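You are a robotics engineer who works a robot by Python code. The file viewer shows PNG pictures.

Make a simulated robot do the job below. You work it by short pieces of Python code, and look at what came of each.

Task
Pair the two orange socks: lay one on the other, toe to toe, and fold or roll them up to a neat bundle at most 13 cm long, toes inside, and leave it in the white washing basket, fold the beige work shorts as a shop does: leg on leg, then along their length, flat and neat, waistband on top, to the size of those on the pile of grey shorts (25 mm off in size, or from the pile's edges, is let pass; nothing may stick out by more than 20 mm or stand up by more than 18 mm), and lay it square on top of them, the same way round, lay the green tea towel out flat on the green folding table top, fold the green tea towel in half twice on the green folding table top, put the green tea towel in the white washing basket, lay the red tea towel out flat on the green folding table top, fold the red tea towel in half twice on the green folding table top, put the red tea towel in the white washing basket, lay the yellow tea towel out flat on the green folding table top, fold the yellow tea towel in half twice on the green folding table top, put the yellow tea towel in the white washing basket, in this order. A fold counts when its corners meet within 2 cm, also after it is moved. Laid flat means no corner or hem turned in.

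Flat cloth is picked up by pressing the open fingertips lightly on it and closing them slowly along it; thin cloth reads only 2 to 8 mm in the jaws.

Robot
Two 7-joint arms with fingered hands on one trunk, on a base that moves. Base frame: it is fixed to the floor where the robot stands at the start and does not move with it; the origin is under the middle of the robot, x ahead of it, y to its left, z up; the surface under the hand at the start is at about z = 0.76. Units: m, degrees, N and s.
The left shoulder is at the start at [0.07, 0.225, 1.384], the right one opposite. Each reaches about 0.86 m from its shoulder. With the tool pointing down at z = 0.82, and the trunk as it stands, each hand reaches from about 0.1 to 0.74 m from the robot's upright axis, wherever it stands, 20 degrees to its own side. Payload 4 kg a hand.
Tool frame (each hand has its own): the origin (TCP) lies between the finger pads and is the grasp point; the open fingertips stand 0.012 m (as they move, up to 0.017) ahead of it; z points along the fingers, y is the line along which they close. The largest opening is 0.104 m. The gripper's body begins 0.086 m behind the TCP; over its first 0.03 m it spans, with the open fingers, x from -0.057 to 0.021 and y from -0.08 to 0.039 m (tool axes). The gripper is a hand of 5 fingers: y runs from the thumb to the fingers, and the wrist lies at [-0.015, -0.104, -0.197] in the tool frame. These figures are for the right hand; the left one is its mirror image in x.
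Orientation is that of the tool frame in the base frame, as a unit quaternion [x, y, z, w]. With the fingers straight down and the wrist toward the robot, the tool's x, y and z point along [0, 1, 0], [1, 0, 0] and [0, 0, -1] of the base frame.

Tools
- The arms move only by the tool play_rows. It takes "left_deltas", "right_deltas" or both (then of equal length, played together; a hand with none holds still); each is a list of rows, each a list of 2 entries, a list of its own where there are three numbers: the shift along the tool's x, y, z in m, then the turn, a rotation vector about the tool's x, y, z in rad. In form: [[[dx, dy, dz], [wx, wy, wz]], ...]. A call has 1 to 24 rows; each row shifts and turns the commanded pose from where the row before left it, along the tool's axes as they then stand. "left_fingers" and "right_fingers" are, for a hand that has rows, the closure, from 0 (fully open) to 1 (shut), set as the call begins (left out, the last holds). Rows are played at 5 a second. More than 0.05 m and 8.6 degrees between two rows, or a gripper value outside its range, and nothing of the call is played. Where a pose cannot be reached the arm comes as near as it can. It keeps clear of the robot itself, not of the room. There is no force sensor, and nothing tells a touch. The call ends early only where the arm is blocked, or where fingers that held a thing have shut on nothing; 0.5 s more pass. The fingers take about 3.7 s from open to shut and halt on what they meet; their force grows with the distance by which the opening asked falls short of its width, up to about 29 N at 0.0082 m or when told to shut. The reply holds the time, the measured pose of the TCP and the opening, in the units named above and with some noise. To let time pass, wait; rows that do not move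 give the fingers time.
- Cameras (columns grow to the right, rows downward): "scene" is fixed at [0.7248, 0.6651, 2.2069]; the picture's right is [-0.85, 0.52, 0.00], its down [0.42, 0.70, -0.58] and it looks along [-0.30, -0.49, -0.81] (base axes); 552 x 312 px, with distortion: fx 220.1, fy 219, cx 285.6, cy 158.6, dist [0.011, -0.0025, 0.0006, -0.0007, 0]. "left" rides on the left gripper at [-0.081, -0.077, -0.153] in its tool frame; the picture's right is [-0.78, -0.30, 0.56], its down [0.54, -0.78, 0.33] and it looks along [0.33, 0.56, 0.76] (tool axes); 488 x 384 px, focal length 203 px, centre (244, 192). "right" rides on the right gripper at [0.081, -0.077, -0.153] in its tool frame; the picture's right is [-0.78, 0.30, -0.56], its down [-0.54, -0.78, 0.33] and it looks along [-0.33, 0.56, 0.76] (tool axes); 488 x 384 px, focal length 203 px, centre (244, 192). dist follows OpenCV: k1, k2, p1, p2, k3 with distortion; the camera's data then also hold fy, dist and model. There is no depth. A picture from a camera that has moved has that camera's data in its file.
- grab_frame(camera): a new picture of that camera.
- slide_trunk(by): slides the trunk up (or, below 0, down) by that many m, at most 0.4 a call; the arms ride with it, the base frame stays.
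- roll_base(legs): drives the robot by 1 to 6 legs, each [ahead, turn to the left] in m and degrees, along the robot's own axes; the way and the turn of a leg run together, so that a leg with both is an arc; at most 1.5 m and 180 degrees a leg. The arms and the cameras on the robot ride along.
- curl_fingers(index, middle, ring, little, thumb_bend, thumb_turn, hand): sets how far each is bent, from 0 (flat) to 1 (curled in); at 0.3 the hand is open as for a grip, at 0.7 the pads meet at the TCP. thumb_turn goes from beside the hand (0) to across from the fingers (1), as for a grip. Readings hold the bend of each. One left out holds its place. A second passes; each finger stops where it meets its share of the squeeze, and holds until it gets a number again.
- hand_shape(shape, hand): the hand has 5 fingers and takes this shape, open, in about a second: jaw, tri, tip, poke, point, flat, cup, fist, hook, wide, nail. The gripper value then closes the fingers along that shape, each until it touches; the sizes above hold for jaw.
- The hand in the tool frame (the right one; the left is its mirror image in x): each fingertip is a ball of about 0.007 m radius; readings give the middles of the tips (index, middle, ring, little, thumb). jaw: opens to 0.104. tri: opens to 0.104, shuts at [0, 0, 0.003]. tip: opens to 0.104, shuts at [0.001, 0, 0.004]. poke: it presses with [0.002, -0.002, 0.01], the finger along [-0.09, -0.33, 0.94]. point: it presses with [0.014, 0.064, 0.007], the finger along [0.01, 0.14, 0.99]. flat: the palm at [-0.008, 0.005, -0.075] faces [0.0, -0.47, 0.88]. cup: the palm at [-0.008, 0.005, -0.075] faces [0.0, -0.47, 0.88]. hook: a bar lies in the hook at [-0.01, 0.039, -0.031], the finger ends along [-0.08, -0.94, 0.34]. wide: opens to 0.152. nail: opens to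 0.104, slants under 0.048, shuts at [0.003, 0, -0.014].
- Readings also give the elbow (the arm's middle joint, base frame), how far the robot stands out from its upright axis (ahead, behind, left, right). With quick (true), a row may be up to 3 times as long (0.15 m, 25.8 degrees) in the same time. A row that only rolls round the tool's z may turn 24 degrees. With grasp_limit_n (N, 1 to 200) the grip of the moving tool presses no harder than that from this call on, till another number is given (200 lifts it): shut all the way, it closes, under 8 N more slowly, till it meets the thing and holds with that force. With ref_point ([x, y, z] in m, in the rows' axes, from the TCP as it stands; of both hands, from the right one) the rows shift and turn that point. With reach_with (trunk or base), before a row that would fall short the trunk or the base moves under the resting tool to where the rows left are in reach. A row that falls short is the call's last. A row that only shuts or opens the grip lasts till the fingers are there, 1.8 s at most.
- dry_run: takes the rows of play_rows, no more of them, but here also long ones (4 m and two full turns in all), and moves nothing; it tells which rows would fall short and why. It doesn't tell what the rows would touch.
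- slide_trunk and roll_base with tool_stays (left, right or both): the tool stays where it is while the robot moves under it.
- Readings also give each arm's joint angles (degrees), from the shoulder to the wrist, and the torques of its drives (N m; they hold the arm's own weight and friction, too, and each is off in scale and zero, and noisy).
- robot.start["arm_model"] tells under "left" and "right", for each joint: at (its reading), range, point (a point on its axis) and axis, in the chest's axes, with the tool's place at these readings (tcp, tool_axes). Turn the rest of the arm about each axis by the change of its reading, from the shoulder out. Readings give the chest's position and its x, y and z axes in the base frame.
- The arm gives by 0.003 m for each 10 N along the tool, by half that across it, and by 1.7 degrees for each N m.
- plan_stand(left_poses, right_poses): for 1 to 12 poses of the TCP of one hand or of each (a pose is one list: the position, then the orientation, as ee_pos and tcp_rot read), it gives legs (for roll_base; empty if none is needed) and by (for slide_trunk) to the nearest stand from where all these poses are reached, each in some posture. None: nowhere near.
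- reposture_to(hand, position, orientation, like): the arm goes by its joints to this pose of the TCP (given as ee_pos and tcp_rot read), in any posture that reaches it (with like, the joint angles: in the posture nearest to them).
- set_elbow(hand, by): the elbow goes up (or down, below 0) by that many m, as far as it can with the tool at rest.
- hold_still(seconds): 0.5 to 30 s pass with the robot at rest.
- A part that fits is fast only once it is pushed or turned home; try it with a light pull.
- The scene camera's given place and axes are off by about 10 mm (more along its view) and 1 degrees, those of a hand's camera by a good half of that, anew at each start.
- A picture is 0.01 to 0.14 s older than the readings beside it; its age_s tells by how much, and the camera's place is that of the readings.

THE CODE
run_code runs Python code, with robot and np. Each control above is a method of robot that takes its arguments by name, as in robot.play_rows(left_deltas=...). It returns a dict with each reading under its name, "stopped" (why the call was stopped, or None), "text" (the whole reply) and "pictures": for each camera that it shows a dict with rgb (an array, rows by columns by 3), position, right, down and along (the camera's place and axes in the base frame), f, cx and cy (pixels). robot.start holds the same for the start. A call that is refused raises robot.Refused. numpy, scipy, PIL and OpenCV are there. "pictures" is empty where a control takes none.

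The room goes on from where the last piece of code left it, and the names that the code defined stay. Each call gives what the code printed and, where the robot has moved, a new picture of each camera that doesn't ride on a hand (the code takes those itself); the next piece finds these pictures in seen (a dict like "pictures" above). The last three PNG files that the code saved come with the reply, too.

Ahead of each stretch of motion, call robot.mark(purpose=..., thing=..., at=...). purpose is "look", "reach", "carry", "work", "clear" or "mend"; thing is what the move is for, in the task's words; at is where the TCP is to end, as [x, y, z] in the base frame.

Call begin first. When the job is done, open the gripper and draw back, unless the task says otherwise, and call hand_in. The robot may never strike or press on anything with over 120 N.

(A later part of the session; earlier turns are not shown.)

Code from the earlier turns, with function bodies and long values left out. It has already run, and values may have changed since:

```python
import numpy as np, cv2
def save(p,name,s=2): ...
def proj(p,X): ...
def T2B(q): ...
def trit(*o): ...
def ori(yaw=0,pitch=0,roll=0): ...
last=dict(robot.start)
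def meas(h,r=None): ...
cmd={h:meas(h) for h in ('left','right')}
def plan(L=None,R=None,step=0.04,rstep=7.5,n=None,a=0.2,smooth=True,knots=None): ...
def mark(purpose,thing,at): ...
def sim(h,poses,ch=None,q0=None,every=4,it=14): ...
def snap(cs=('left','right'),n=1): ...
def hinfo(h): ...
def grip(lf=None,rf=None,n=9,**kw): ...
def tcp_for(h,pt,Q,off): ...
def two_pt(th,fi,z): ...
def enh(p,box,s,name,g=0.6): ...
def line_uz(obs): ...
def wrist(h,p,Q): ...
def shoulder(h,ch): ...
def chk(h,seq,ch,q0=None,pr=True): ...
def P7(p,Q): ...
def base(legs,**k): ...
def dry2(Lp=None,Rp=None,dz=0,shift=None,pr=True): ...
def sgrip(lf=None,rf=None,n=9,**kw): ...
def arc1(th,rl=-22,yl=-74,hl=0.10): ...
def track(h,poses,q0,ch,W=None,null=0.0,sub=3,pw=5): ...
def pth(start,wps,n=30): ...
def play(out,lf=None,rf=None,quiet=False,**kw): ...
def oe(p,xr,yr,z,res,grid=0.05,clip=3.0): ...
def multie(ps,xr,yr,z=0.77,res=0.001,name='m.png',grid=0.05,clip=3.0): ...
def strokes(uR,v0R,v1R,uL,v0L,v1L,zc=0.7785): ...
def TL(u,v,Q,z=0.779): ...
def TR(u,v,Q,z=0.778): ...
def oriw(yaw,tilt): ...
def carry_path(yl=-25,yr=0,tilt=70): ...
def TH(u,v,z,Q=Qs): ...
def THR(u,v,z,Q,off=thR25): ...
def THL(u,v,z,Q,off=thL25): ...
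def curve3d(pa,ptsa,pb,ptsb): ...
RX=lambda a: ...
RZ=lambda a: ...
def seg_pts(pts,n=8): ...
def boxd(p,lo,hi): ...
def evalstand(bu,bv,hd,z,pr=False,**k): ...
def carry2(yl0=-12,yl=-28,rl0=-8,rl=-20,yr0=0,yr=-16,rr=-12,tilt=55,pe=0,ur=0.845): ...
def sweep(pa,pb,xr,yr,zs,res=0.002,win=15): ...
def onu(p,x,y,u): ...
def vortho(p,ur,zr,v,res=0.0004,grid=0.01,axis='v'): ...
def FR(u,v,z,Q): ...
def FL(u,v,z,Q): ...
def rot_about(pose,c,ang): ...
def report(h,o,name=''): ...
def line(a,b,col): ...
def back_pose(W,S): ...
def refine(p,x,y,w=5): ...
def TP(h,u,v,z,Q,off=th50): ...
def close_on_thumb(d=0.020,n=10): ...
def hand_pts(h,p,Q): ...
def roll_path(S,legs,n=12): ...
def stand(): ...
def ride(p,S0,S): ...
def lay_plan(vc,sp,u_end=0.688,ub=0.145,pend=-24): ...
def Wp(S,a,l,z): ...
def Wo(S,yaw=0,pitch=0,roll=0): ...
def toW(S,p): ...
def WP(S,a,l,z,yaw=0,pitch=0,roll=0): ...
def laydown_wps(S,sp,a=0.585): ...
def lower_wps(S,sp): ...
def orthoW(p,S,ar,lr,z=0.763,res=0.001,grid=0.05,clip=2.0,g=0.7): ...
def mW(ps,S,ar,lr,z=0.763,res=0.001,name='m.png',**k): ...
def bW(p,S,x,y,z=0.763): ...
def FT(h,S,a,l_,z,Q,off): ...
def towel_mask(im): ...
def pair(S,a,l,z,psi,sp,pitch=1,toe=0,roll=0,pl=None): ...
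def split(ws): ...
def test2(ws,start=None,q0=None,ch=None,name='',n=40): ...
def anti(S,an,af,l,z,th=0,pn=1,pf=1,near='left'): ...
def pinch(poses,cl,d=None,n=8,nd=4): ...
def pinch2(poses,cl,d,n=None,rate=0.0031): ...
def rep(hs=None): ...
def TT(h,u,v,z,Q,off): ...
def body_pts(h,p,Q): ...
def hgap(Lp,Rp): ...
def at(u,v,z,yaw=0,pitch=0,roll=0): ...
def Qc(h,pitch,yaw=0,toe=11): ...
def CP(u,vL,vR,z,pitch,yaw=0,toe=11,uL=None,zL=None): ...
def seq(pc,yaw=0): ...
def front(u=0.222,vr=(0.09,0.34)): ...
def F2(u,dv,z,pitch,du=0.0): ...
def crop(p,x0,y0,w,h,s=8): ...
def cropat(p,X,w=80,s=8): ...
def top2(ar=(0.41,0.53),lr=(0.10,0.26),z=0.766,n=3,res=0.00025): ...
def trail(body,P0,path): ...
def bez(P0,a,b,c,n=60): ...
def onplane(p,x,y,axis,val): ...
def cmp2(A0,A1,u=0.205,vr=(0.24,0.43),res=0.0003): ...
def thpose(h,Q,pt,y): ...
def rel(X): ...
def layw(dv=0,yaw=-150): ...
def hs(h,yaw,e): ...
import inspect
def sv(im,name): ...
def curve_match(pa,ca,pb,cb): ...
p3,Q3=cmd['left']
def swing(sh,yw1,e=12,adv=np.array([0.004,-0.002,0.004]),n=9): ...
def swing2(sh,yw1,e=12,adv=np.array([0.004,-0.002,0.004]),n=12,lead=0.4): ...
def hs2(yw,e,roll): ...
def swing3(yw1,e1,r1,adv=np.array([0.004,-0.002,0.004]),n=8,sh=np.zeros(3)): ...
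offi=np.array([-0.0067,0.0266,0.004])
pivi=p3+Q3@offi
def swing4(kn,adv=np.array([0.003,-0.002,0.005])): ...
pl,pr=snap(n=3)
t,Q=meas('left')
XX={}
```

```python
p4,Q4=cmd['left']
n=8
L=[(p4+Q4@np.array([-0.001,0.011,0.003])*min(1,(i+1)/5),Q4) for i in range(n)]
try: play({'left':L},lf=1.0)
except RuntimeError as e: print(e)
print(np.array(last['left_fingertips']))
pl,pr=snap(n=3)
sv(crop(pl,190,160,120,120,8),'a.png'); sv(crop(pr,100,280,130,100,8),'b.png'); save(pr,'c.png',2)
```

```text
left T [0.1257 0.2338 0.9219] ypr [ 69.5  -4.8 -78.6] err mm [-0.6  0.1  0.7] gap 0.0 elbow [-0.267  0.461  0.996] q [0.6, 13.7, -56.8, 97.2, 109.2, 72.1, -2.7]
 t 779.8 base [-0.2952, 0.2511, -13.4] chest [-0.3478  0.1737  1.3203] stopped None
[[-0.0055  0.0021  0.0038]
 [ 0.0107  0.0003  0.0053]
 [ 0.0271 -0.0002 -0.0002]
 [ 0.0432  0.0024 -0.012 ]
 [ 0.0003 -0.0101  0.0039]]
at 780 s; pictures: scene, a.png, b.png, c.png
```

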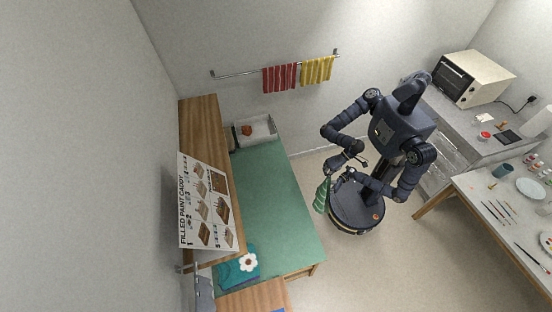

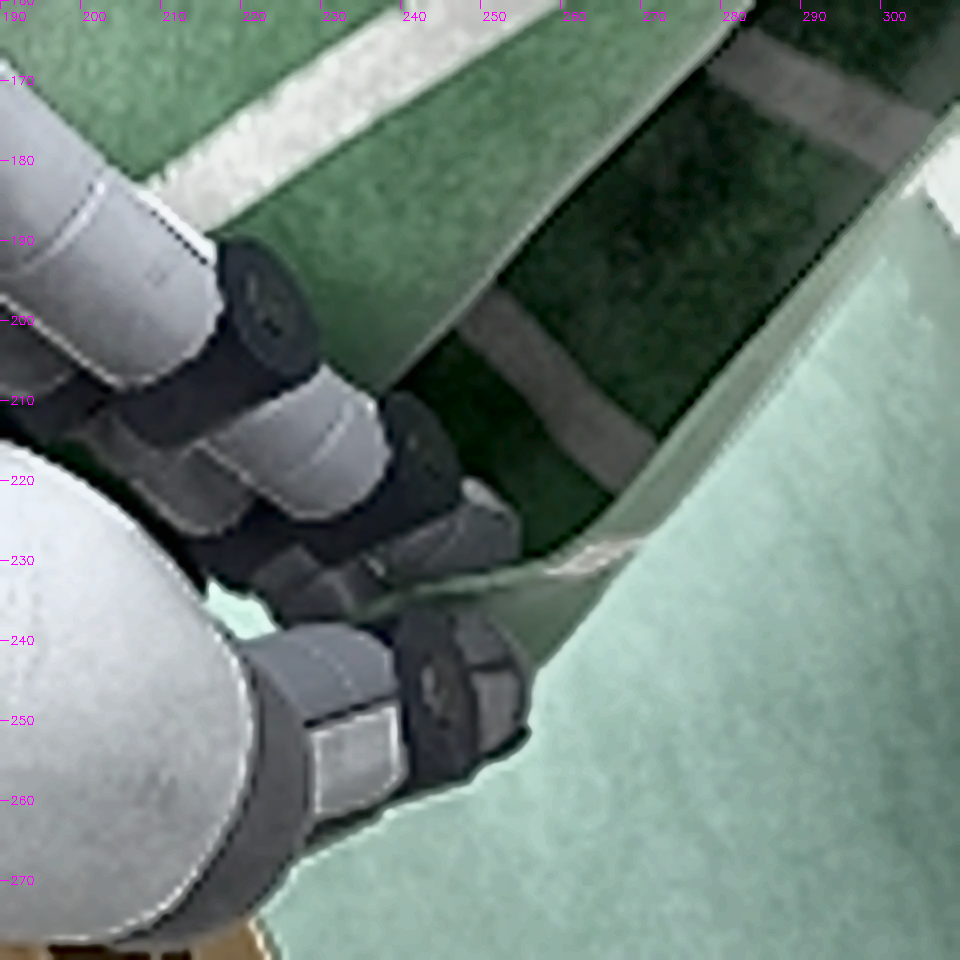

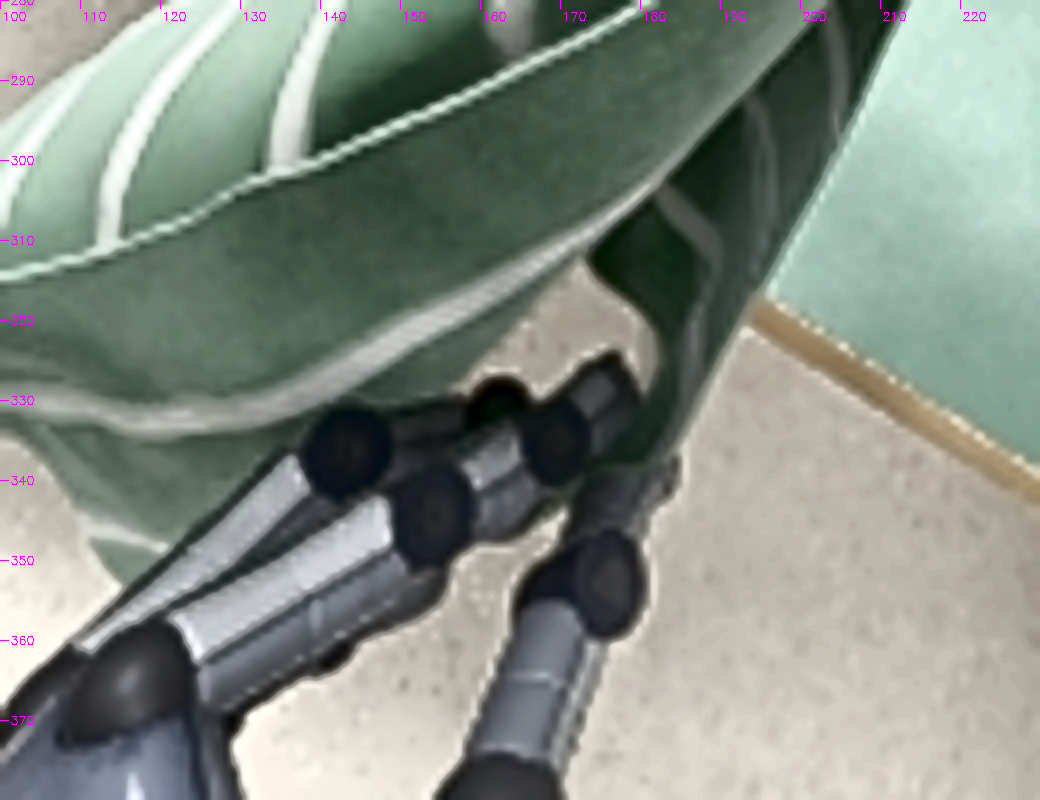

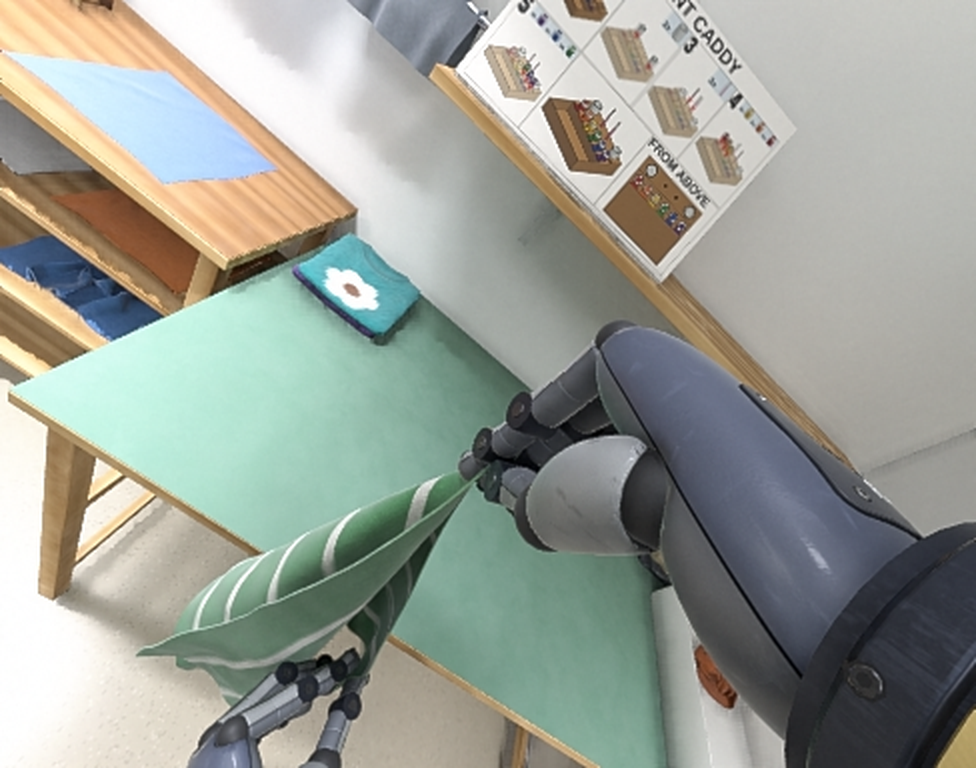

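```python
pL,QL=cmd['left']; pR,QR=cmd['right']
def spread(yawR,pitR,zf=0.93,n=None):
    Lw=[(np.array([0.105,0.245,0.925]),hs2(-35,-35,15)),(np.array([0.105,0.24,0.93]),hs2(-45,-55,35)),(np.array([0.125,0.225,zf]),Qc('left',22,-15,11))]
    Rw=[(np.array([0.175,0.17,1.135]),ori(-12,12)),(np.array([0.175,0.06,1.05]),ori(yawR*0.45,pitR*0.3)),(np.array([0.13,-0.015,zf]),ori(yawR,pitR))]
    return plan(L=Lw,R=Rw,n=n,knots=[0,0.33,0.66,1])
for yawR,pitR in ((-90,-15),(-120,-25),(-150,-25)):
    o=spread(yawR,pitR); d=[np.linalg.norm(a[0]-b[0]) for a,b in zip(o['left'],o['right'])]
    print(yawR,pitR,len(d),'dist',np.round([min(d),max(d)],3),'hgap',hgap(o['left'],o['right'])); dry2(o['left'],o['right']); sim('right',o['right'],every=8)
sim('left',o['left'],every=6)
```

```text
-90 -15 25 dist [0.226 0.246] hgap 0.16103661181534612
   every row is in reach
0 [0.15 0.29 1.16] [ 9. 18.  0.] err 0.000 [  62.   -1.  -67.  110.    9. -107.   66.] elb [ 0.02 -0.02  1.17] wr [-0.01  0.25  1.32]
8 [0.17 0.17 1.14] [-12.  12.   0.] err 0.000 [  84.   17.  -87.  113.   37. -106.   99.] elb [ 0.05 -0.12  1.29] wr [0.03 0.19 1.31]
16 [0.17 0.04 1.03] [-50.  -6.   1.] err 0.000 [  88.   30. -102.  106.   60.  -97.  129.] elb [ 0.02 -0.2   1.3 ] wr [0.11 0.09 1.24]
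24 [ 0.13 -0.02  0.93] [-90. -15.   0.] err 0.000 [ 68.  38. -93. 102.  61. -98. 157.] elb [-0.02 -0.24  1.22] wr [0.11 0.03 1.15]
-120 -25 34 dist [0.226 0.246] hgap 0.16100651150925957
   every row is in reach
0 [0.15 0.29 1.16] [ 9. 18.  0.] err 0.000 [  62.   -1.  -67.  110.    9. -107.   66.] elb [ 0.02 -0.02  1.17] wr [-0.01  0.25  1.32]
8 [0.17 0.21 1.15] [-4. 14.  0.] err 0.000 [  84.   13.  -86.  112.   35. -104.   95.] elb [ 0.05 -0.1   1.29] wr [0.02 0.21 1.31]
16 [0.18 0.11 1.1 ] [-34.   2.   2.] err 0.000 [  97.   21. -103.  109.   59.  -98.  123.] elb [ 0.04 -0.15  1.35] wr [0.07 0.15 1.29]
24 [0.17 0.03 1.01] [-79. -14.   3.] err 0.000 [  86.   32. -102.  101.   71.  -96.  152.] elb [ 0.02 -0.2   1.3 ] wr [0.13 0.07 1.22]
28 [ 0.14 -0.    0.96] [-106.  -22.    2.] err 0.009 [ 71.  39. -90. 102.  69. -96. 170.] elb [-0.02 -0.24  1.23] wr [0.13 0.03 1.18]
29 [ 0.14 -0.01  0.95] [-111.  -23.    1.] err 0.020 [ 63.  40. -82. 102.  66. -99. 170.] elb [-0.03 -0.25  1.2 ] wr [0.13 0.02 1.17]
30 [ 0.13 -0.01  0.94] [-115.  -24.    1.] err 0.021 [  55.   40.  -72.  102.   61. -103.  170.] elb [-0.05 -0.24  1.17] wr [0.13 0.01 1.16]
31 [ 0.13 -0.01  0.93] [-118.  -25.    0.] err 0.016 [  47.   38.  -63.  102.   56. -107.  170.] elb [-0.07 -0.24  1.14] wr [0.12 0.01 1.16]
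32 [ 0.13 -0.01  0.93] [-119.  -25.    0.] err 0.008 [  43.   37.  -56.  102.   53. -109.  170.] elb [-0.08 -0.23  1.13] wr [0.12 0.   1.15]
33 [ 0.13 -0.02  0.93] [-120.  -25.    0.] err 0.003 [  41.   36.  -54.  102.   51. -111.  170.] elb [-0.08 -0.23  1.12] wr [0.12 0.   1.15]
-150 -25 42 dist [0.226 0.246] hgap 0.14302932490864384
   right hand would fall short: row 19, 20, 21, 22, 23, 24 (row 19: joint 6, 7 at its end (1 is at the shoulder); short by 0.006 m and 3.0 degrees; another posture of the arm reaches the last pose; with reach_with the robot looks for a place from which the rows a
0 [0.15 0.29 1.16] [ 9. 18.  0.] err 0.000 [  62.   -1.  -67.  110.    9. -107.   66.] elb [ 0.02 -0.02  1.17] wr [-0.01  0.25  1.32]
8 [0.16 0.24 1.15] [-0. 15.  0.] err 0.000 [  84.   10.  -85.  111.   33. -102.   93.] elb [ 0.05 -0.09  1.29] wr [0.01 0.22 1.32]
16 [0.18 0.15 1.13] [-21.   9.   1.] err 0.000 [  98.   17. -101.  112.   52.  -99.  116.] elb [ 0.04 -0.12  1.36] wr [0.04 0.18 1.31]
24 [0.18 0.07 1.06] [-61.  -5.   1.] err 0.000 [  97.   22. -108.  101.   73.  -98.  141.] elb [ 0.04 -0.15  1.35] wr [0.12 0.14 1.27]
30 [0.17 0.03 1.01] [-100.  -14.    3.] err 0.006 [  87.   29. -104.   97.   79.  -97.  170.] elb [ 0.02 -0.19  1.3 ] wr [0.15 0.08 1.22]
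31 [0.16 0.02 1.  ] [-107.  -16.    3.] err 0.037 [  81.   32.  -97.   97.   76. -100.  170.] elb [ 0.01 -0.2   1.27] wr [0.15 0.07 1.21]
32 [0.16 0.01 0.98] [-114.  -18.    3.] err 0.060 [  71.   33.  -85.   97.   71. -105.  170.] elb [-0.   -0.21  1.23] wr [0.15 0.06 1.2 ]
33 [0.15 0.01 0.97] [-122.  -19.    3.] err 0.069 [  55.   32.  -66.   98.   59. -113.  170.] elb [-0.03 -0.21  1.16] wr [0.15 0.05 1.19]
34 [0.15 0.   0.96] [-128.  -21.    3.] err 0.105 [  45.   28.  -52.   99.   49. -113.  170.] elb [-0.05 -0.19  1.12] wr [0.14 0.04 1.19]
35 [ 0.14 -0.    0.96] [-134.  -22.    2.] err 0.130 [  38.   25.  -43.   99.   42. -113.  170.] elb [-0.07 -0.18  1.09] wr [0.14 0.03 1.18]
36 [ 0.14 -0.01  0.95] [-139.  -23.    2.] err 0.146 [  33.   22.  -36.  100.   35. -113.  170.] elb [-0.09 -0.16  1.07] wr [0.14 0.02 1.18]
37 [ 0.14 -0.01  0.94] [-143.  -24.    1.] err 0.156 [  29.   19.  -30.  101.   30. -113.  170.] elb [-0.1  -0.14  1.05] wr [0.13 0.02 1.17]
38 [ 0.13 -0.01  0.94] [-146.  -24.    1.] err 0.162 [  27.   16.  -26.  101.   25. -113.  170.] elb [-0.11 -0.13  1.04] wr [0.13 0.01 1.17]
39 [ 0.13 -0.01  0.93] [-148.  -25.    0.] err 0.164 [  25.   14.  -23.  101.   22. -113.  170.] elb [-0.12 -0.12  1.04] wr [0.13 0.01 1.17]
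40 [ 0.13 -0.01  0.93] [-150.  -25.    0.] err 0.164 [  24.   13.  -21.  101.   20. -113.  170.] elb [-0.13 -0.11  1.03] wr [0.13 0.01 1.16]
41 [ 0.13 -0.02  0.93] [-150.  -25.    0.] err 0.165 [  24.   12.  -20.  101.   19. -113.  170.] elb [-0.13 -0.11  1.03] wr [0.13 0.01 1.16]
0 [0.13 0.23 0.92] [ 71.  -5. -78.] err 0.000 [ -1.  11. -54.  97. 108.  71.  -4.] elb [-0.28  0.45  0.99] wr [-0.09  0.2   0.96]
6 [0.12 0.24 0.92] [ 65.   1. -72.] err 0.000 [ -7.  12. -47. 102. 107.  62. -17.] elb [-0.31  0.45  1.  ] wr [-0.1   0.22  0.97]
12 [0.11 0.24 0.92] [ 52.  10. -60.] err 0.000 [ -9.  18. -45. 111. 118.  55. -42.] elb [-0.32  0.49  1.  ] wr [-0.11  0.26  0.99]
18 [0.1  0.24 0.93] [ 36.  16. -47.] err 0.000 [ -5.  25. -46. 116. 133.  54. -64.] elb [-0.3   0.52  1.01] wr [-0.09  0.29  1.02]
24 [0.1  0.24 0.93] [ 19.  19. -33.] err 0.000 [  5.  33. -54. 120. 149.  56. -81.] elb [-0.24  0.57  1.04] wr [-0.08  0.31  1.04]
30 [0.11 0.24 0.93] [  3.  21. -22.] err 0.000 [ 20.  40. -66. 120. 158.  56. -87.] elb [-0.19  0.6   1.07] wr [-0.06  0.32  1.06]
34 [0.12 0.23 0.93] [ -7.  22. -16.] err 0.006 [ 32.  42. -78. 118. 162.  54. -89.] elb [-0.14  0.61  1.11] wr [-0.04  0.32  1.06]
35 [0.12 0.23 0.93] [ -9.  22. -15.] err 0.013 [ 36.  43. -81. 118. 162.  54. -89.] elb [-0.13  0.61  1.12] wr [-0.04  0.32  1.06]
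36 [0.12 0.23 0.93] [-11.  22. -14.] err 0.019 [ 40.  43. -85. 118. 162.  54. -88.] elb [-0.12  0.61  1.12] wr [-0.03  0.32  1.06]
37 [0.12 0.23 0.93] [-12.  22. -13.] err 0.023 [ 43.  43. -88. 117. 162.  53. -86.] elb [-0.11  0.61  1.13] wr [-0.03  0.32  1.07]
38 [0.12 0.23 0.93] [-14.  22. -12.] err 0.025 [ 46.  43. -92. 117. 162.  53. -85.] elb [-0.1   0.61  1.14] wr [-0.03  0.32  1.07]
39 [0.12 0.23 0.93] [-14.  22. -11.] err 0.026 [ 49.  43. -94. 117. 162.  54. -84.] elb [-0.09  0.61  1.15] wr [-0.03  0.32  1.07]
40 [0.12 0.23 0.93] [-15.  22. -11.] err 0.027 [ 51.  42. -96. 117. 162.  54. -83.] elb [-0.09  0.61  1.16] wr [-0.02  0.32  1.07]
41 [0.12 0.22 0.93] [-15.  22. -11.] err 0.026 [ 52.  42. -98. 117. 162.  54. -81.] elb [-0.08  0.61  1.16] wr [-0.02  0.32  1.07]
at 781 s; pictures: scene
```

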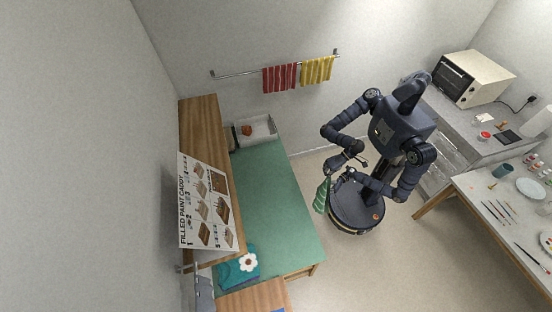

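```python
def fq(h,yaw,el,roll):
    "flange axis along (yaw, el); roll 0 = back of the hand up, 90 = handshake"
    f=np.array([np.cos(np.radians(el))*np.cos(np.radians(yaw)),np.cos(np.radians(el))*np.sin(np.radians(yaw)),np.sin(np.radians(el))])
    l=np.array([-np.sin(np.radians(yaw)),np.cos(np.radians(yaw)),0]); up=np.cross(f,l); s=1 if h=='left' else -1
    g=np.cos(np.radians(roll))*up+s*np.sin(np.radians(roll))*l
    y=0.6*f+0.8*g; z=0.8*f-0.6*g; return np.c_[np.cross(y,z),y,z]
def qf(h,Q):
    f=0.6*Q[:,1]+0.8*Q[:,2]; g=0.8*Q[:,1]-0.6*Q[:,2]; yaw=np.arctan2(f[1],f[0]); l=np.array([-np.sin(yaw),np.cos(yaw),0]); up=np.cross(f,l)
    return np.degrees([yaw,np.arcsin(f[2]),np.arctan2((1 if h=='left' else -1)*g@l,g@up)]).round(1)
print(qf('left',QL),qf('left',Qc('left',22,-15,11)),qf('left',Q3))
def spread(yawR,pitR,zf=0.93,n=None):
    Lw=[(np.array([0.112,0.24,0.925]),fq('left',-20,-4,80)),(np.array([0.105,0.235,0.93]),fq('left',-48,-12,52)),(np.array([0.11,0.225,0.93]),fq('left',-45,-28,24)),(np.array([0.125,0.225,zf]),Qc('left',15,-18,8))]
    Rw=[(np.array([0.17,0.205,1.15]),ori(-5,14)),(np.array([0.175,0.11,1.10]),ori(-28,4)),(np.array([0.165,0.03,1.02]),ori(yawR*0.62,pitR*0.5)),(np.array([0.13,-0.015,zf]),ori(yawR,pitR))]
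    return plan(L=Lw,R=Rw,n=n,knots=[0,0.27,0.52,0.76,1])
o=spread(-100,-18); d=[np.linalg.norm(a[0]-b[0]) for a,b in zip(o['left'],o['right'])]
print(len(d),'dist',np.round([min(d),max(d)],3),'hgap',hgap(o['left'],o['right'])); dry2(o['left'],o['right']); sim('left',o['left'],every=3)
ext={'left':[(np.array([0.20,0.225,0.835]),Qc('left',-6,-5,3)),(np.array([0.237,0.225,0.80]),Qc('left',-20,-3,0))],'right':[(np.array([0.20,-0.015,0.835]),ori(-105,-20)),(np.array([0.237,-0.015,0.80]),ori(-110,-24))]}
sub=lambda ps,k:[ps[int(round(i))] for i in np.linspace(0,len(ps)-1,k)]
dry2(sub(o['left'],22)+ext['left'],sub(o['right'],22)+ext['right'])
```

```text
[ 17.8 -12.6  86.7] [-25.2 -30.2  11.8] [-12.5   9.6  97.3]
29 dist [0.22  0.246] hgap 0.14293731605475518
   every row is in reach
0 [0.13 0.23 0.92] [ 71.  -5. -78.] err 0.000 [ -1.  12. -54.  97. 108.  71.  -4.] elb [-0.28  0.45  0.99] wr [-0.09  0.2   0.96]
3 [0.12 0.24 0.92] [ 62.  -3. -79.] err 0.000 [ -4.  16. -51.  99. 105.  61.  -4.] elb [-0.29  0.47  1.  ] wr [-0.1   0.24  0.95]
6 [0.12 0.24 0.92] [ 46.   2. -81.] err 0.000 [ -3.  27. -52. 102. 101.  45.   3.] elb [-0.29  0.53  1.02] wr [-0.1   0.3   0.94]
9 [0.11 0.24 0.93] [ 27.   9. -78.] err 0.000 [  2.  37. -54. 101.  90.  30.  15.] elb [-0.26  0.59  1.05] wr [-0.07  0.36  0.94]
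12 [0.11 0.24 0.93] [  8.  18. -65.] err 0.000 [ 10.  45. -58. 103.  81.  16.  16.] elb [-0.23  0.62  1.08] wr [-0.04  0.4   0.96]
15 [0.11 0.23 0.93] [ -9.  22. -50.] err 0.000 [ 11.  44. -50. 105.  71.  -3.  12.] elb [-0.23  0.62  1.08] wr [-0.01  0.41  1.  ]
18 [0.11 0.23 0.93] [-19.  22. -32.] err 0.000 [  3.  33. -34. 111.  46. -28.  14.] elb [-0.25  0.57  1.04] wr [-0.    0.39  1.04]
21 [0.11 0.22 0.93] [-23.  20. -19.] err 0.000 [  3.  28. -32. 115.  28. -42.  18.] elb [-0.25  0.54  1.03] wr [-0.    0.36  1.07]
24 [0.12 0.22 0.93] [-20.  16. -12.] err 0.000 [  4.  22. -33. 117.  13. -53.  24.] elb [-0.24  0.51  1.01] wr [-0.01  0.33  1.08]
27 [0.12 0.22 0.93] [-18.  15.  -8.] err 0.000 [  5.  20. -35. 117.   7. -57.  27.] elb [-0.24  0.5   1.01] wr [-0.01  0.31  1.09]
28 [0.12 0.22 0.93] [-18.  15.  -8.] err 0.000 [  6.  21. -35. 117.   7. -58.  27.] elb [-0.23  0.51  1.01] wr [-0.01  0.31  1.09]
   every row is in reach
at 781 s; pictures: scene
```

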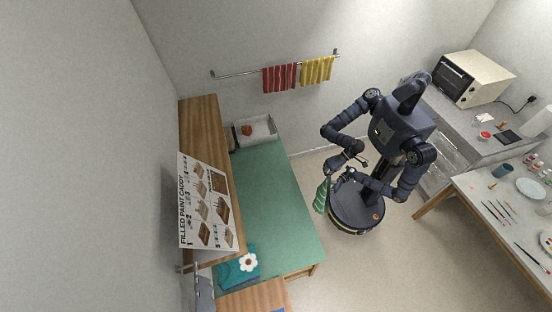

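```python
mark('mend','green tea towel',[0.13,-0.015,0.93])
play(o)
pl,pr=snap(n=2); save(pl,'a.png',2); save(pr,'b.png',2)
ps,=snap(['scene'],n=6); c=proj(ps,T2B([0.13,0.1,0.85])); sv(crop(ps,int(c[0])-45,int(c[1])-45,90,90,10),'c.png')
```

```text
left T [0.1238 0.2258 0.9305] ypr [-19.6  15.6  -8. ] err mm [-1.2  0.8  0.5] gap 0.0 elbow [-0.237  0.509  1.012] q [5.4, 21.4, -34.8, 117.0, 8.3, -56.3, 25.5]
right T [ 0.1298 -0.0148  0.9309] ypr [-100.   -17.8    0.1] err mm [-0.2  0.2  0.9] gap 0.0 elbow [-0.037 -0.239  1.189] q [60.3, 38.7, -81.3, 101.1, 59.6, -102.6, 162.2]
 t 788.1 base [-0.2952, 0.2511, -13.4] chest [-0.3477  0.1736  1.3203] stopped None
at 789 s; pictures: scene, a.png, b.png, c.png
```

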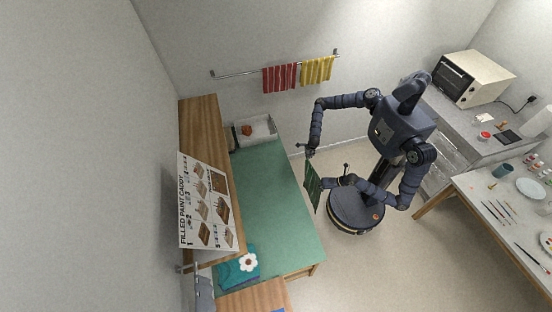

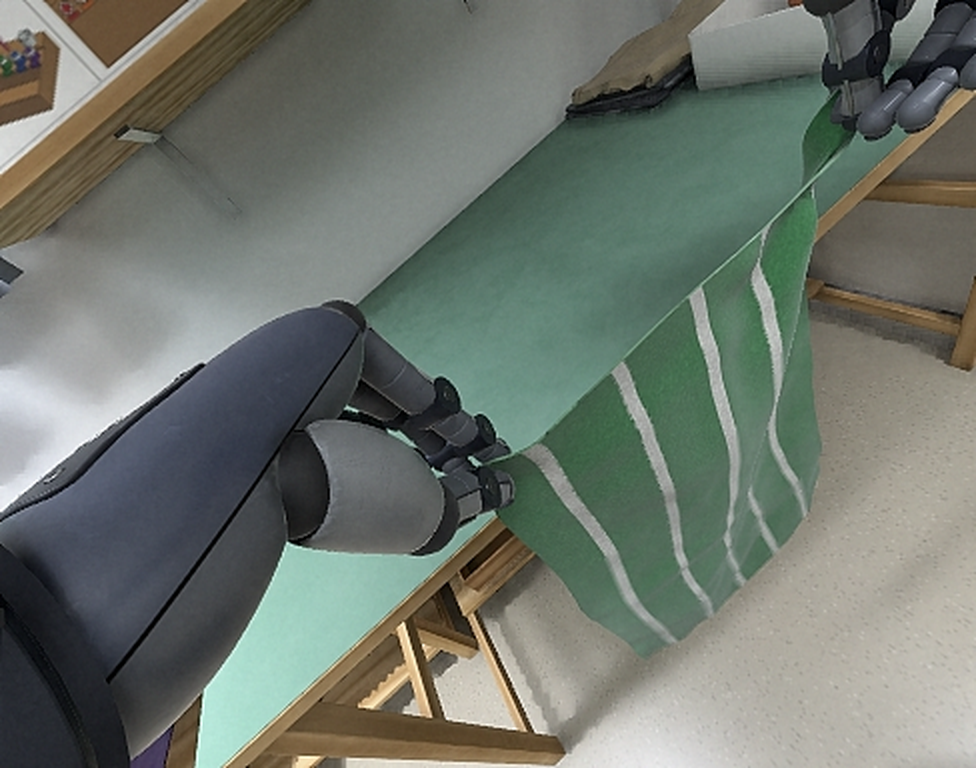

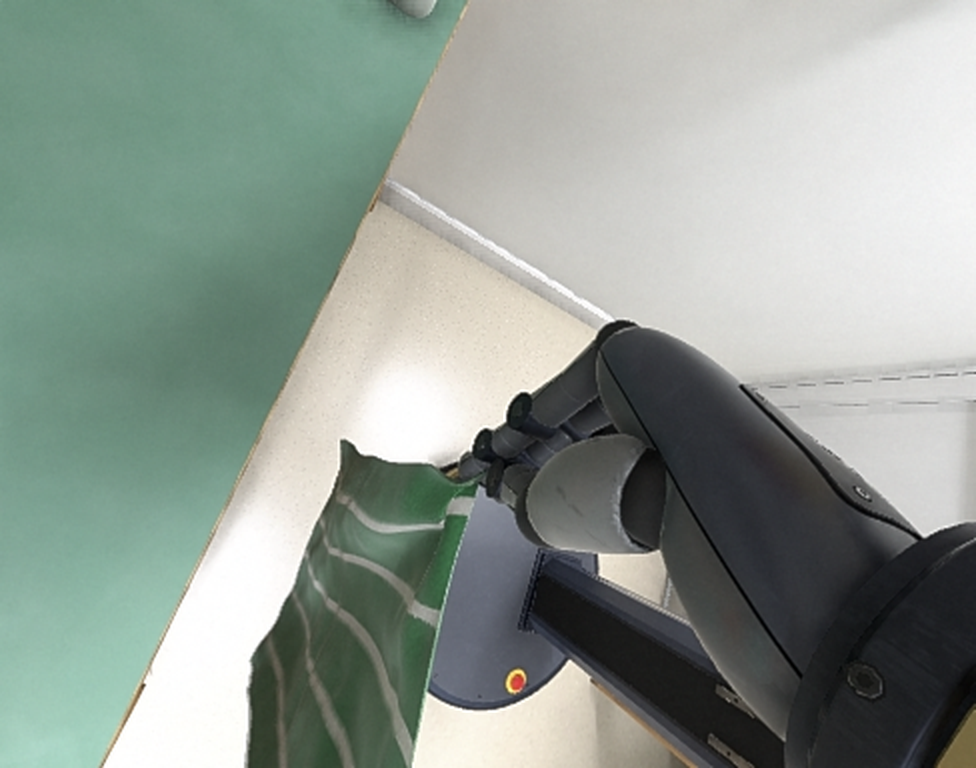

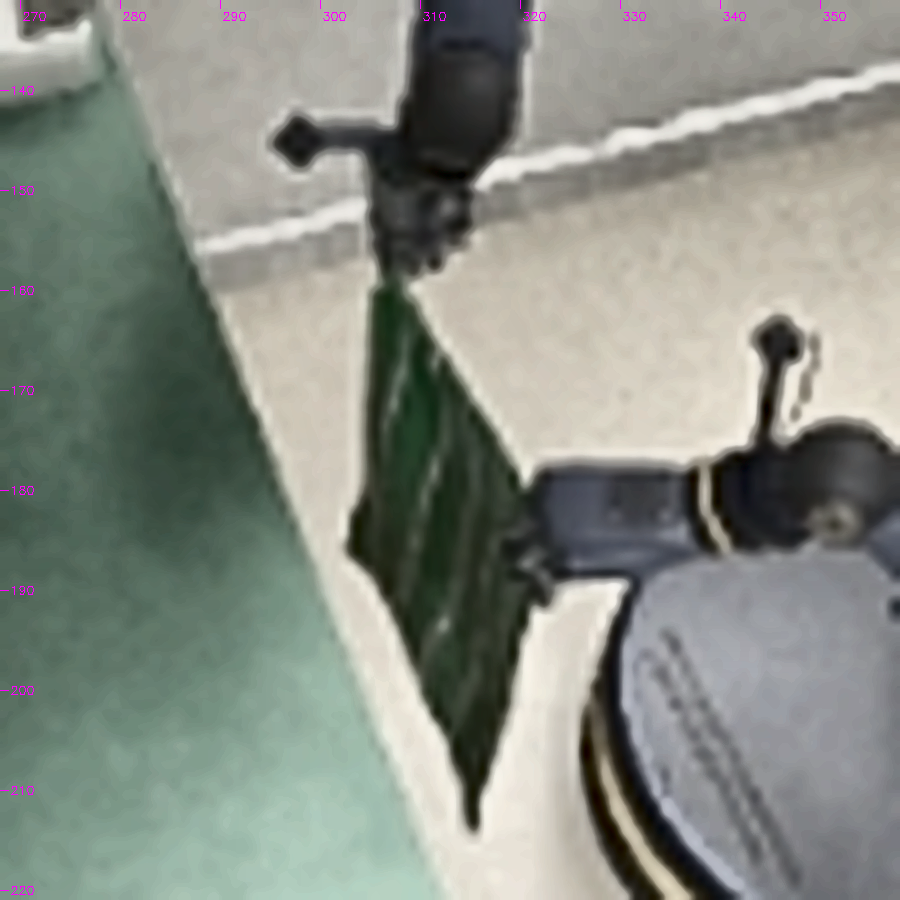

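```python
pl,pr=snap(n=4)
sv(crop(pl,340,20,130,250,4),'a.png'); sv(crop(pr,110,200,160,184,5),'b.png')
print(trit((pl,409,230),(pr,171,220)))
```

```text
(array([ 0.15  , -0.0094,  0.573 ]), [0.0002, 0.0002])
at 791 s; pictures: a.png, b.png
```

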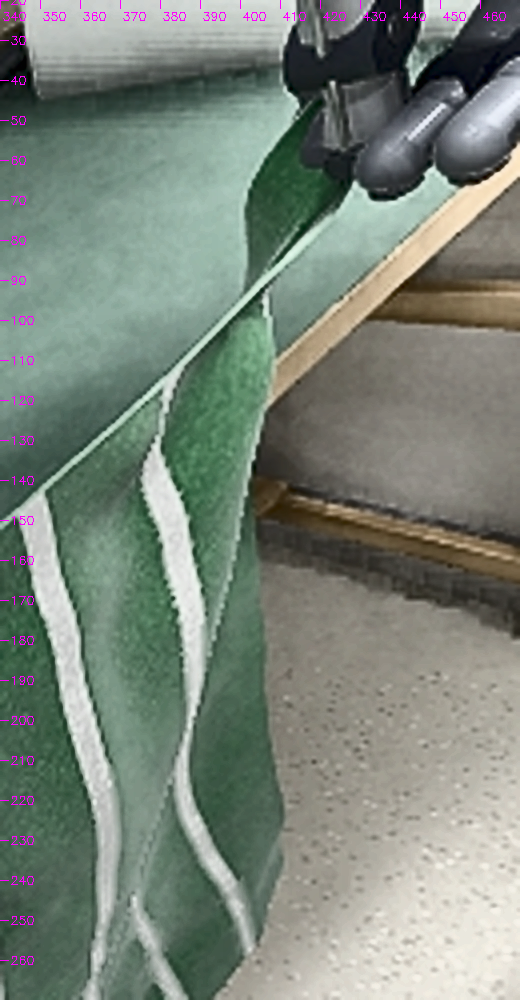

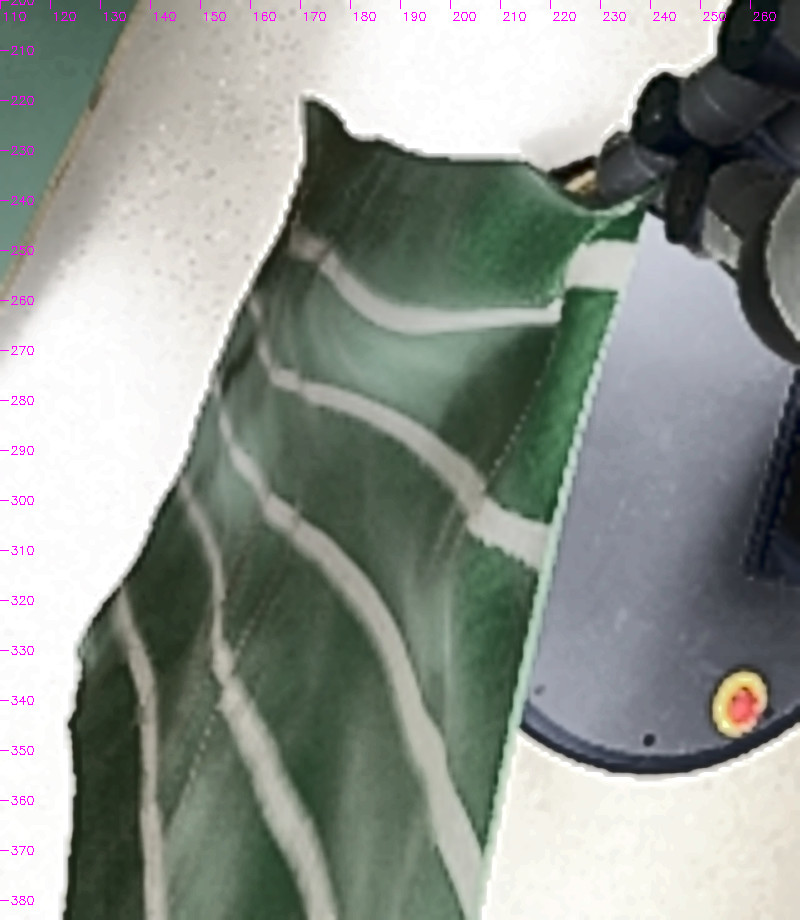

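```python
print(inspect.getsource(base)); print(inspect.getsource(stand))
ext={'left':[(np.array([0.19,0.225,0.85]),Qc('left',-4,-10,4)),(np.array([0.237,0.225,0.778]),Qc('left',-20,-3,0))],'right':[(np.array([0.19,-0.015,0.855]),ori(-106,-20)),(np.array([0.237,-0.015,0.795]),ori(-115,-24))]}
ok=dry2(ext['left'],ext['right'])
if ok:
    mark('mend','green tea towel',[0.52,-0.01,0.93])
    base([[0.385,0]])
    pl,pr=snap(n=2); save(pl,'a.png',2); save(pr,'b.png',2)
```

```text
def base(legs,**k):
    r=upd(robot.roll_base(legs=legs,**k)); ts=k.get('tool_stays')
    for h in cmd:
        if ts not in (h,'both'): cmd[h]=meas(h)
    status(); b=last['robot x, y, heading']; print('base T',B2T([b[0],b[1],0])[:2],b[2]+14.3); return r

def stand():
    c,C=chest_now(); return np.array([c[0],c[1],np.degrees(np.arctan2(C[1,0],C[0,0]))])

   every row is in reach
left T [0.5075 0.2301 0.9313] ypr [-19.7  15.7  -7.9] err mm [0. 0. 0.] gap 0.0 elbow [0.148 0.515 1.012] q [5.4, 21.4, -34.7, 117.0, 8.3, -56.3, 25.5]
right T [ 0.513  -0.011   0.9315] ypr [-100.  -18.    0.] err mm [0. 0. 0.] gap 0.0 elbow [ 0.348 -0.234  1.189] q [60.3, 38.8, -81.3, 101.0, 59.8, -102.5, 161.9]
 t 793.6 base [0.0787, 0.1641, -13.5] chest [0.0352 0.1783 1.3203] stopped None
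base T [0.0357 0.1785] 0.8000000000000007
at 794 s; pictures: scene, a.png, b.png
```

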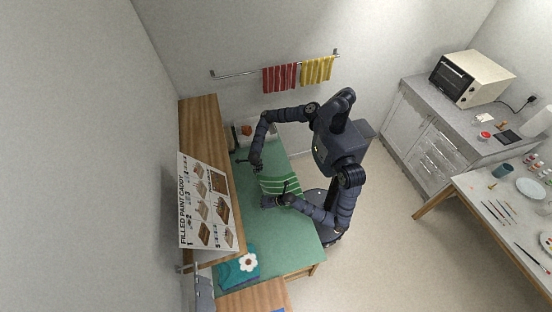

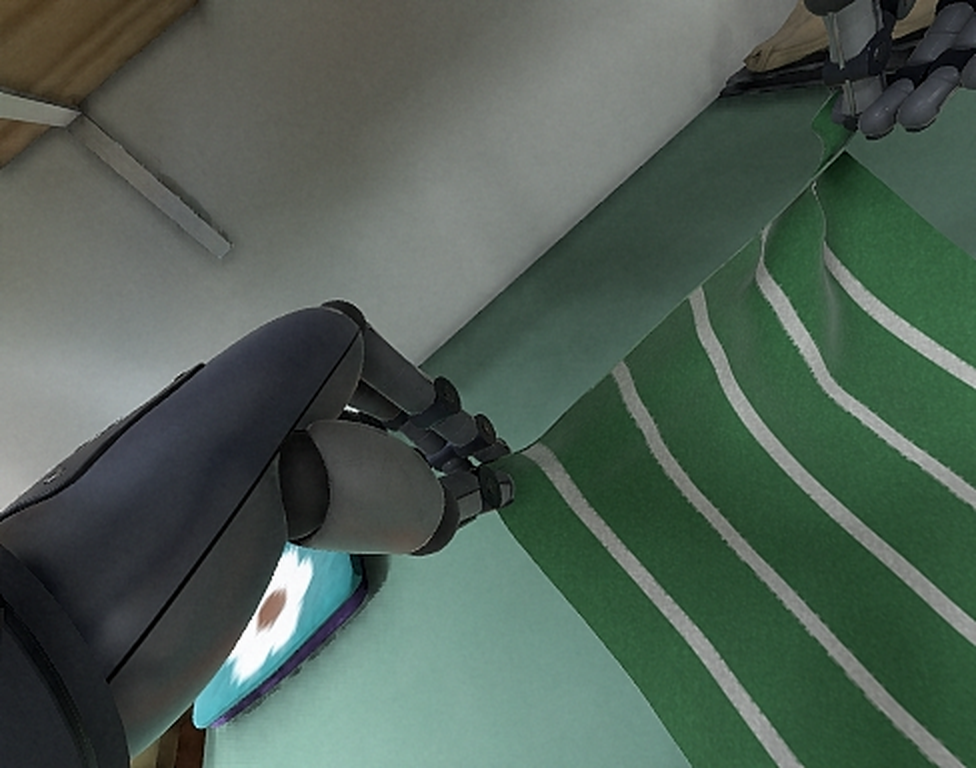

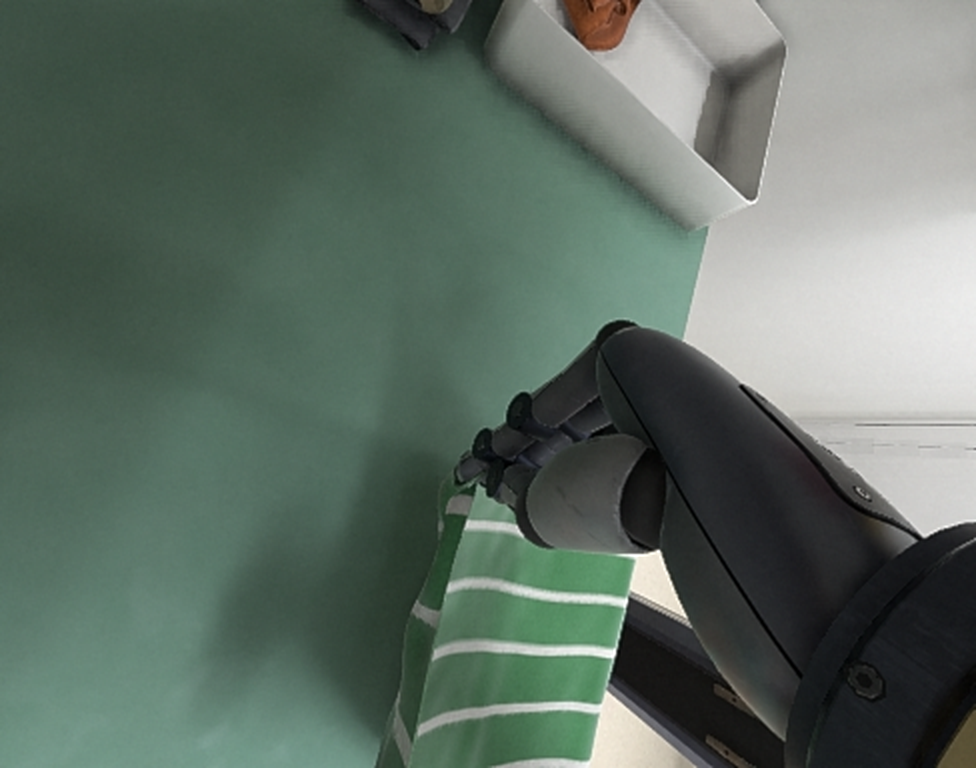

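```python
S0=np.array([0.,0,0])
Lw=[(np.array([0.575,0.230,0.85]),Qc('left',-4,-10,4)),(np.array([0.622,0.230,0.780]),Qc('left',-20,-3,0))]
Rw=[(np.array([0.578,-0.011,0.86]),ori(-106,-20)),(np.array([0.625,-0.011,0.805]),ori(-115,-24))]
o=plan(L=Lw,R=Rw,step=0.025)
print(len(o['left']),hgap(o['left'],o['right']))
mark('mend','green tea towel',[0.625,-0.011,0.805])
if dry2(o['left'],o['right']): play(o)
pl,pr=snap(n=3); save(pl,'a.png',2); save(pr,'b.png',2)
ps,=snap(['scene'],n=6); mW([ps],S0,(0.15,0.75),(-0.15,0.35),res=0.001)
```

```text
10 0.08732180793157765
   every row is in reach
left T [0.6231 0.2305 0.7785] ypr [ -2.8 -20.2  -0.1] err mm [ 1.1  0.5 -1.5] gap 0.0 elbow [0.325 0.384 1.075] q [39.4, -1.7, -40.1, 45.5, 15.5, -64.2, 28.3]
right T [ 0.6257 -0.0105  0.8042] ypr [-115.   -24.1   -0.2] err mm [ 0.7  0.5 -0.8] gap 0.0 elbow [ 0.371 -0.14   1.141] q [54.7, 20.4, -77.6, 53.2, 57.0, -81.3, 151.1]
 t 796.4 base [0.0788, 0.1641, -13.5] chest [0.0372 0.1787 1.3204] stopped None
at 796 s; pictures: scene, a.png, b.png, m.png
```

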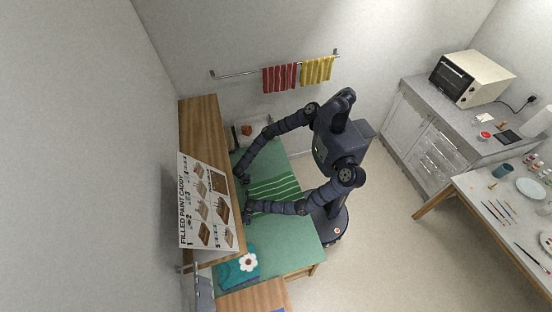

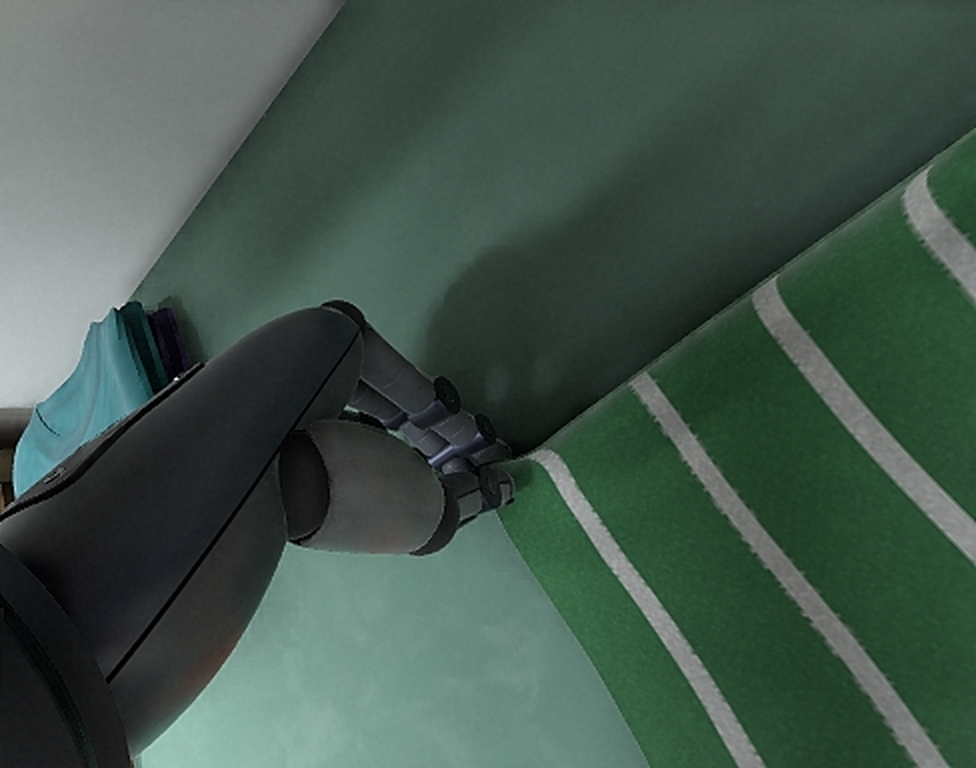

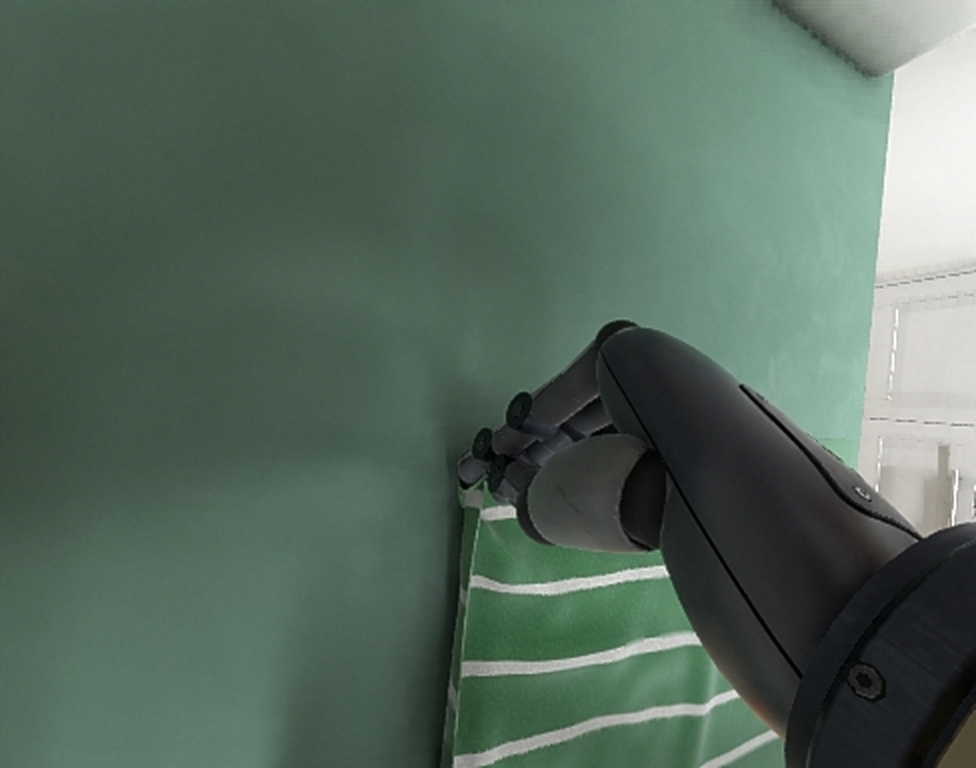

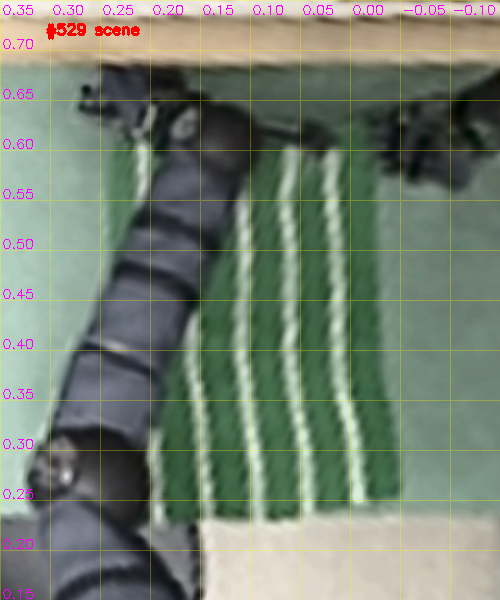

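```python
Lw=[(np.array([0.640,0.228,0.779]),Qc('left',-20,-3,0))]
Rw=[(np.array([0.632,-0.014,0.800]),ori(-132,-24))]
o=plan(L=Lw,R=Rw,n=4)
if dry2(o['left'],o['right']):
    play(o,quiet=True)
    mark('clear','green tea towel',[0.645,-0.03,0.83])
    Lw=[(np.array([0.660,0.229,0.782]),Qc('left',-20,-3,0))]
    Rw=[(np.array([0.636,-0.016,0.812]),ori(-132,-24))]
    o=plan(L=Lw,R=Rw,n=6)
    if dry2(o['left'],o['right']): play(o,lf=0.62,rf=0.62)
pl,pr=snap(n=3); save(pl,'a.png',2); save(pr,'b.png',2)
ps,=snap(['scene'],n=6); mW([ps],S0,(0.15,0.75),(-0.15,0.35),res=0.001)
```

```text
every row is in reach
   every row is in reach
left T [0.6607 0.2289 0.7813] ypr [ -2.8 -20.1  -0.1] err mm [ 0.7 -0.1 -0.7] gap 0.04 elbow [0.371 0.358 1.131] q [52.7, -5.6, -57.9, 23.0, 35.5, -53.0, 27.5]
right T [ 0.6374 -0.0161  0.8112] ypr [-131.9  -24.1   -0.2] err mm [ 1.4 -0.1 -0.8] gap 0.0402 elbow [ 0.377 -0.127  1.143] q [55.3, 18.0, -74.0, 47.7, 58.6, -83.6, 162.9]
 t 799.3 base [0.0788, 0.1641, -13.5] chest [0.0374 0.1784 1.3203] stopped None
at 799 s; pictures: scene, a.png, b.png, m.png
```

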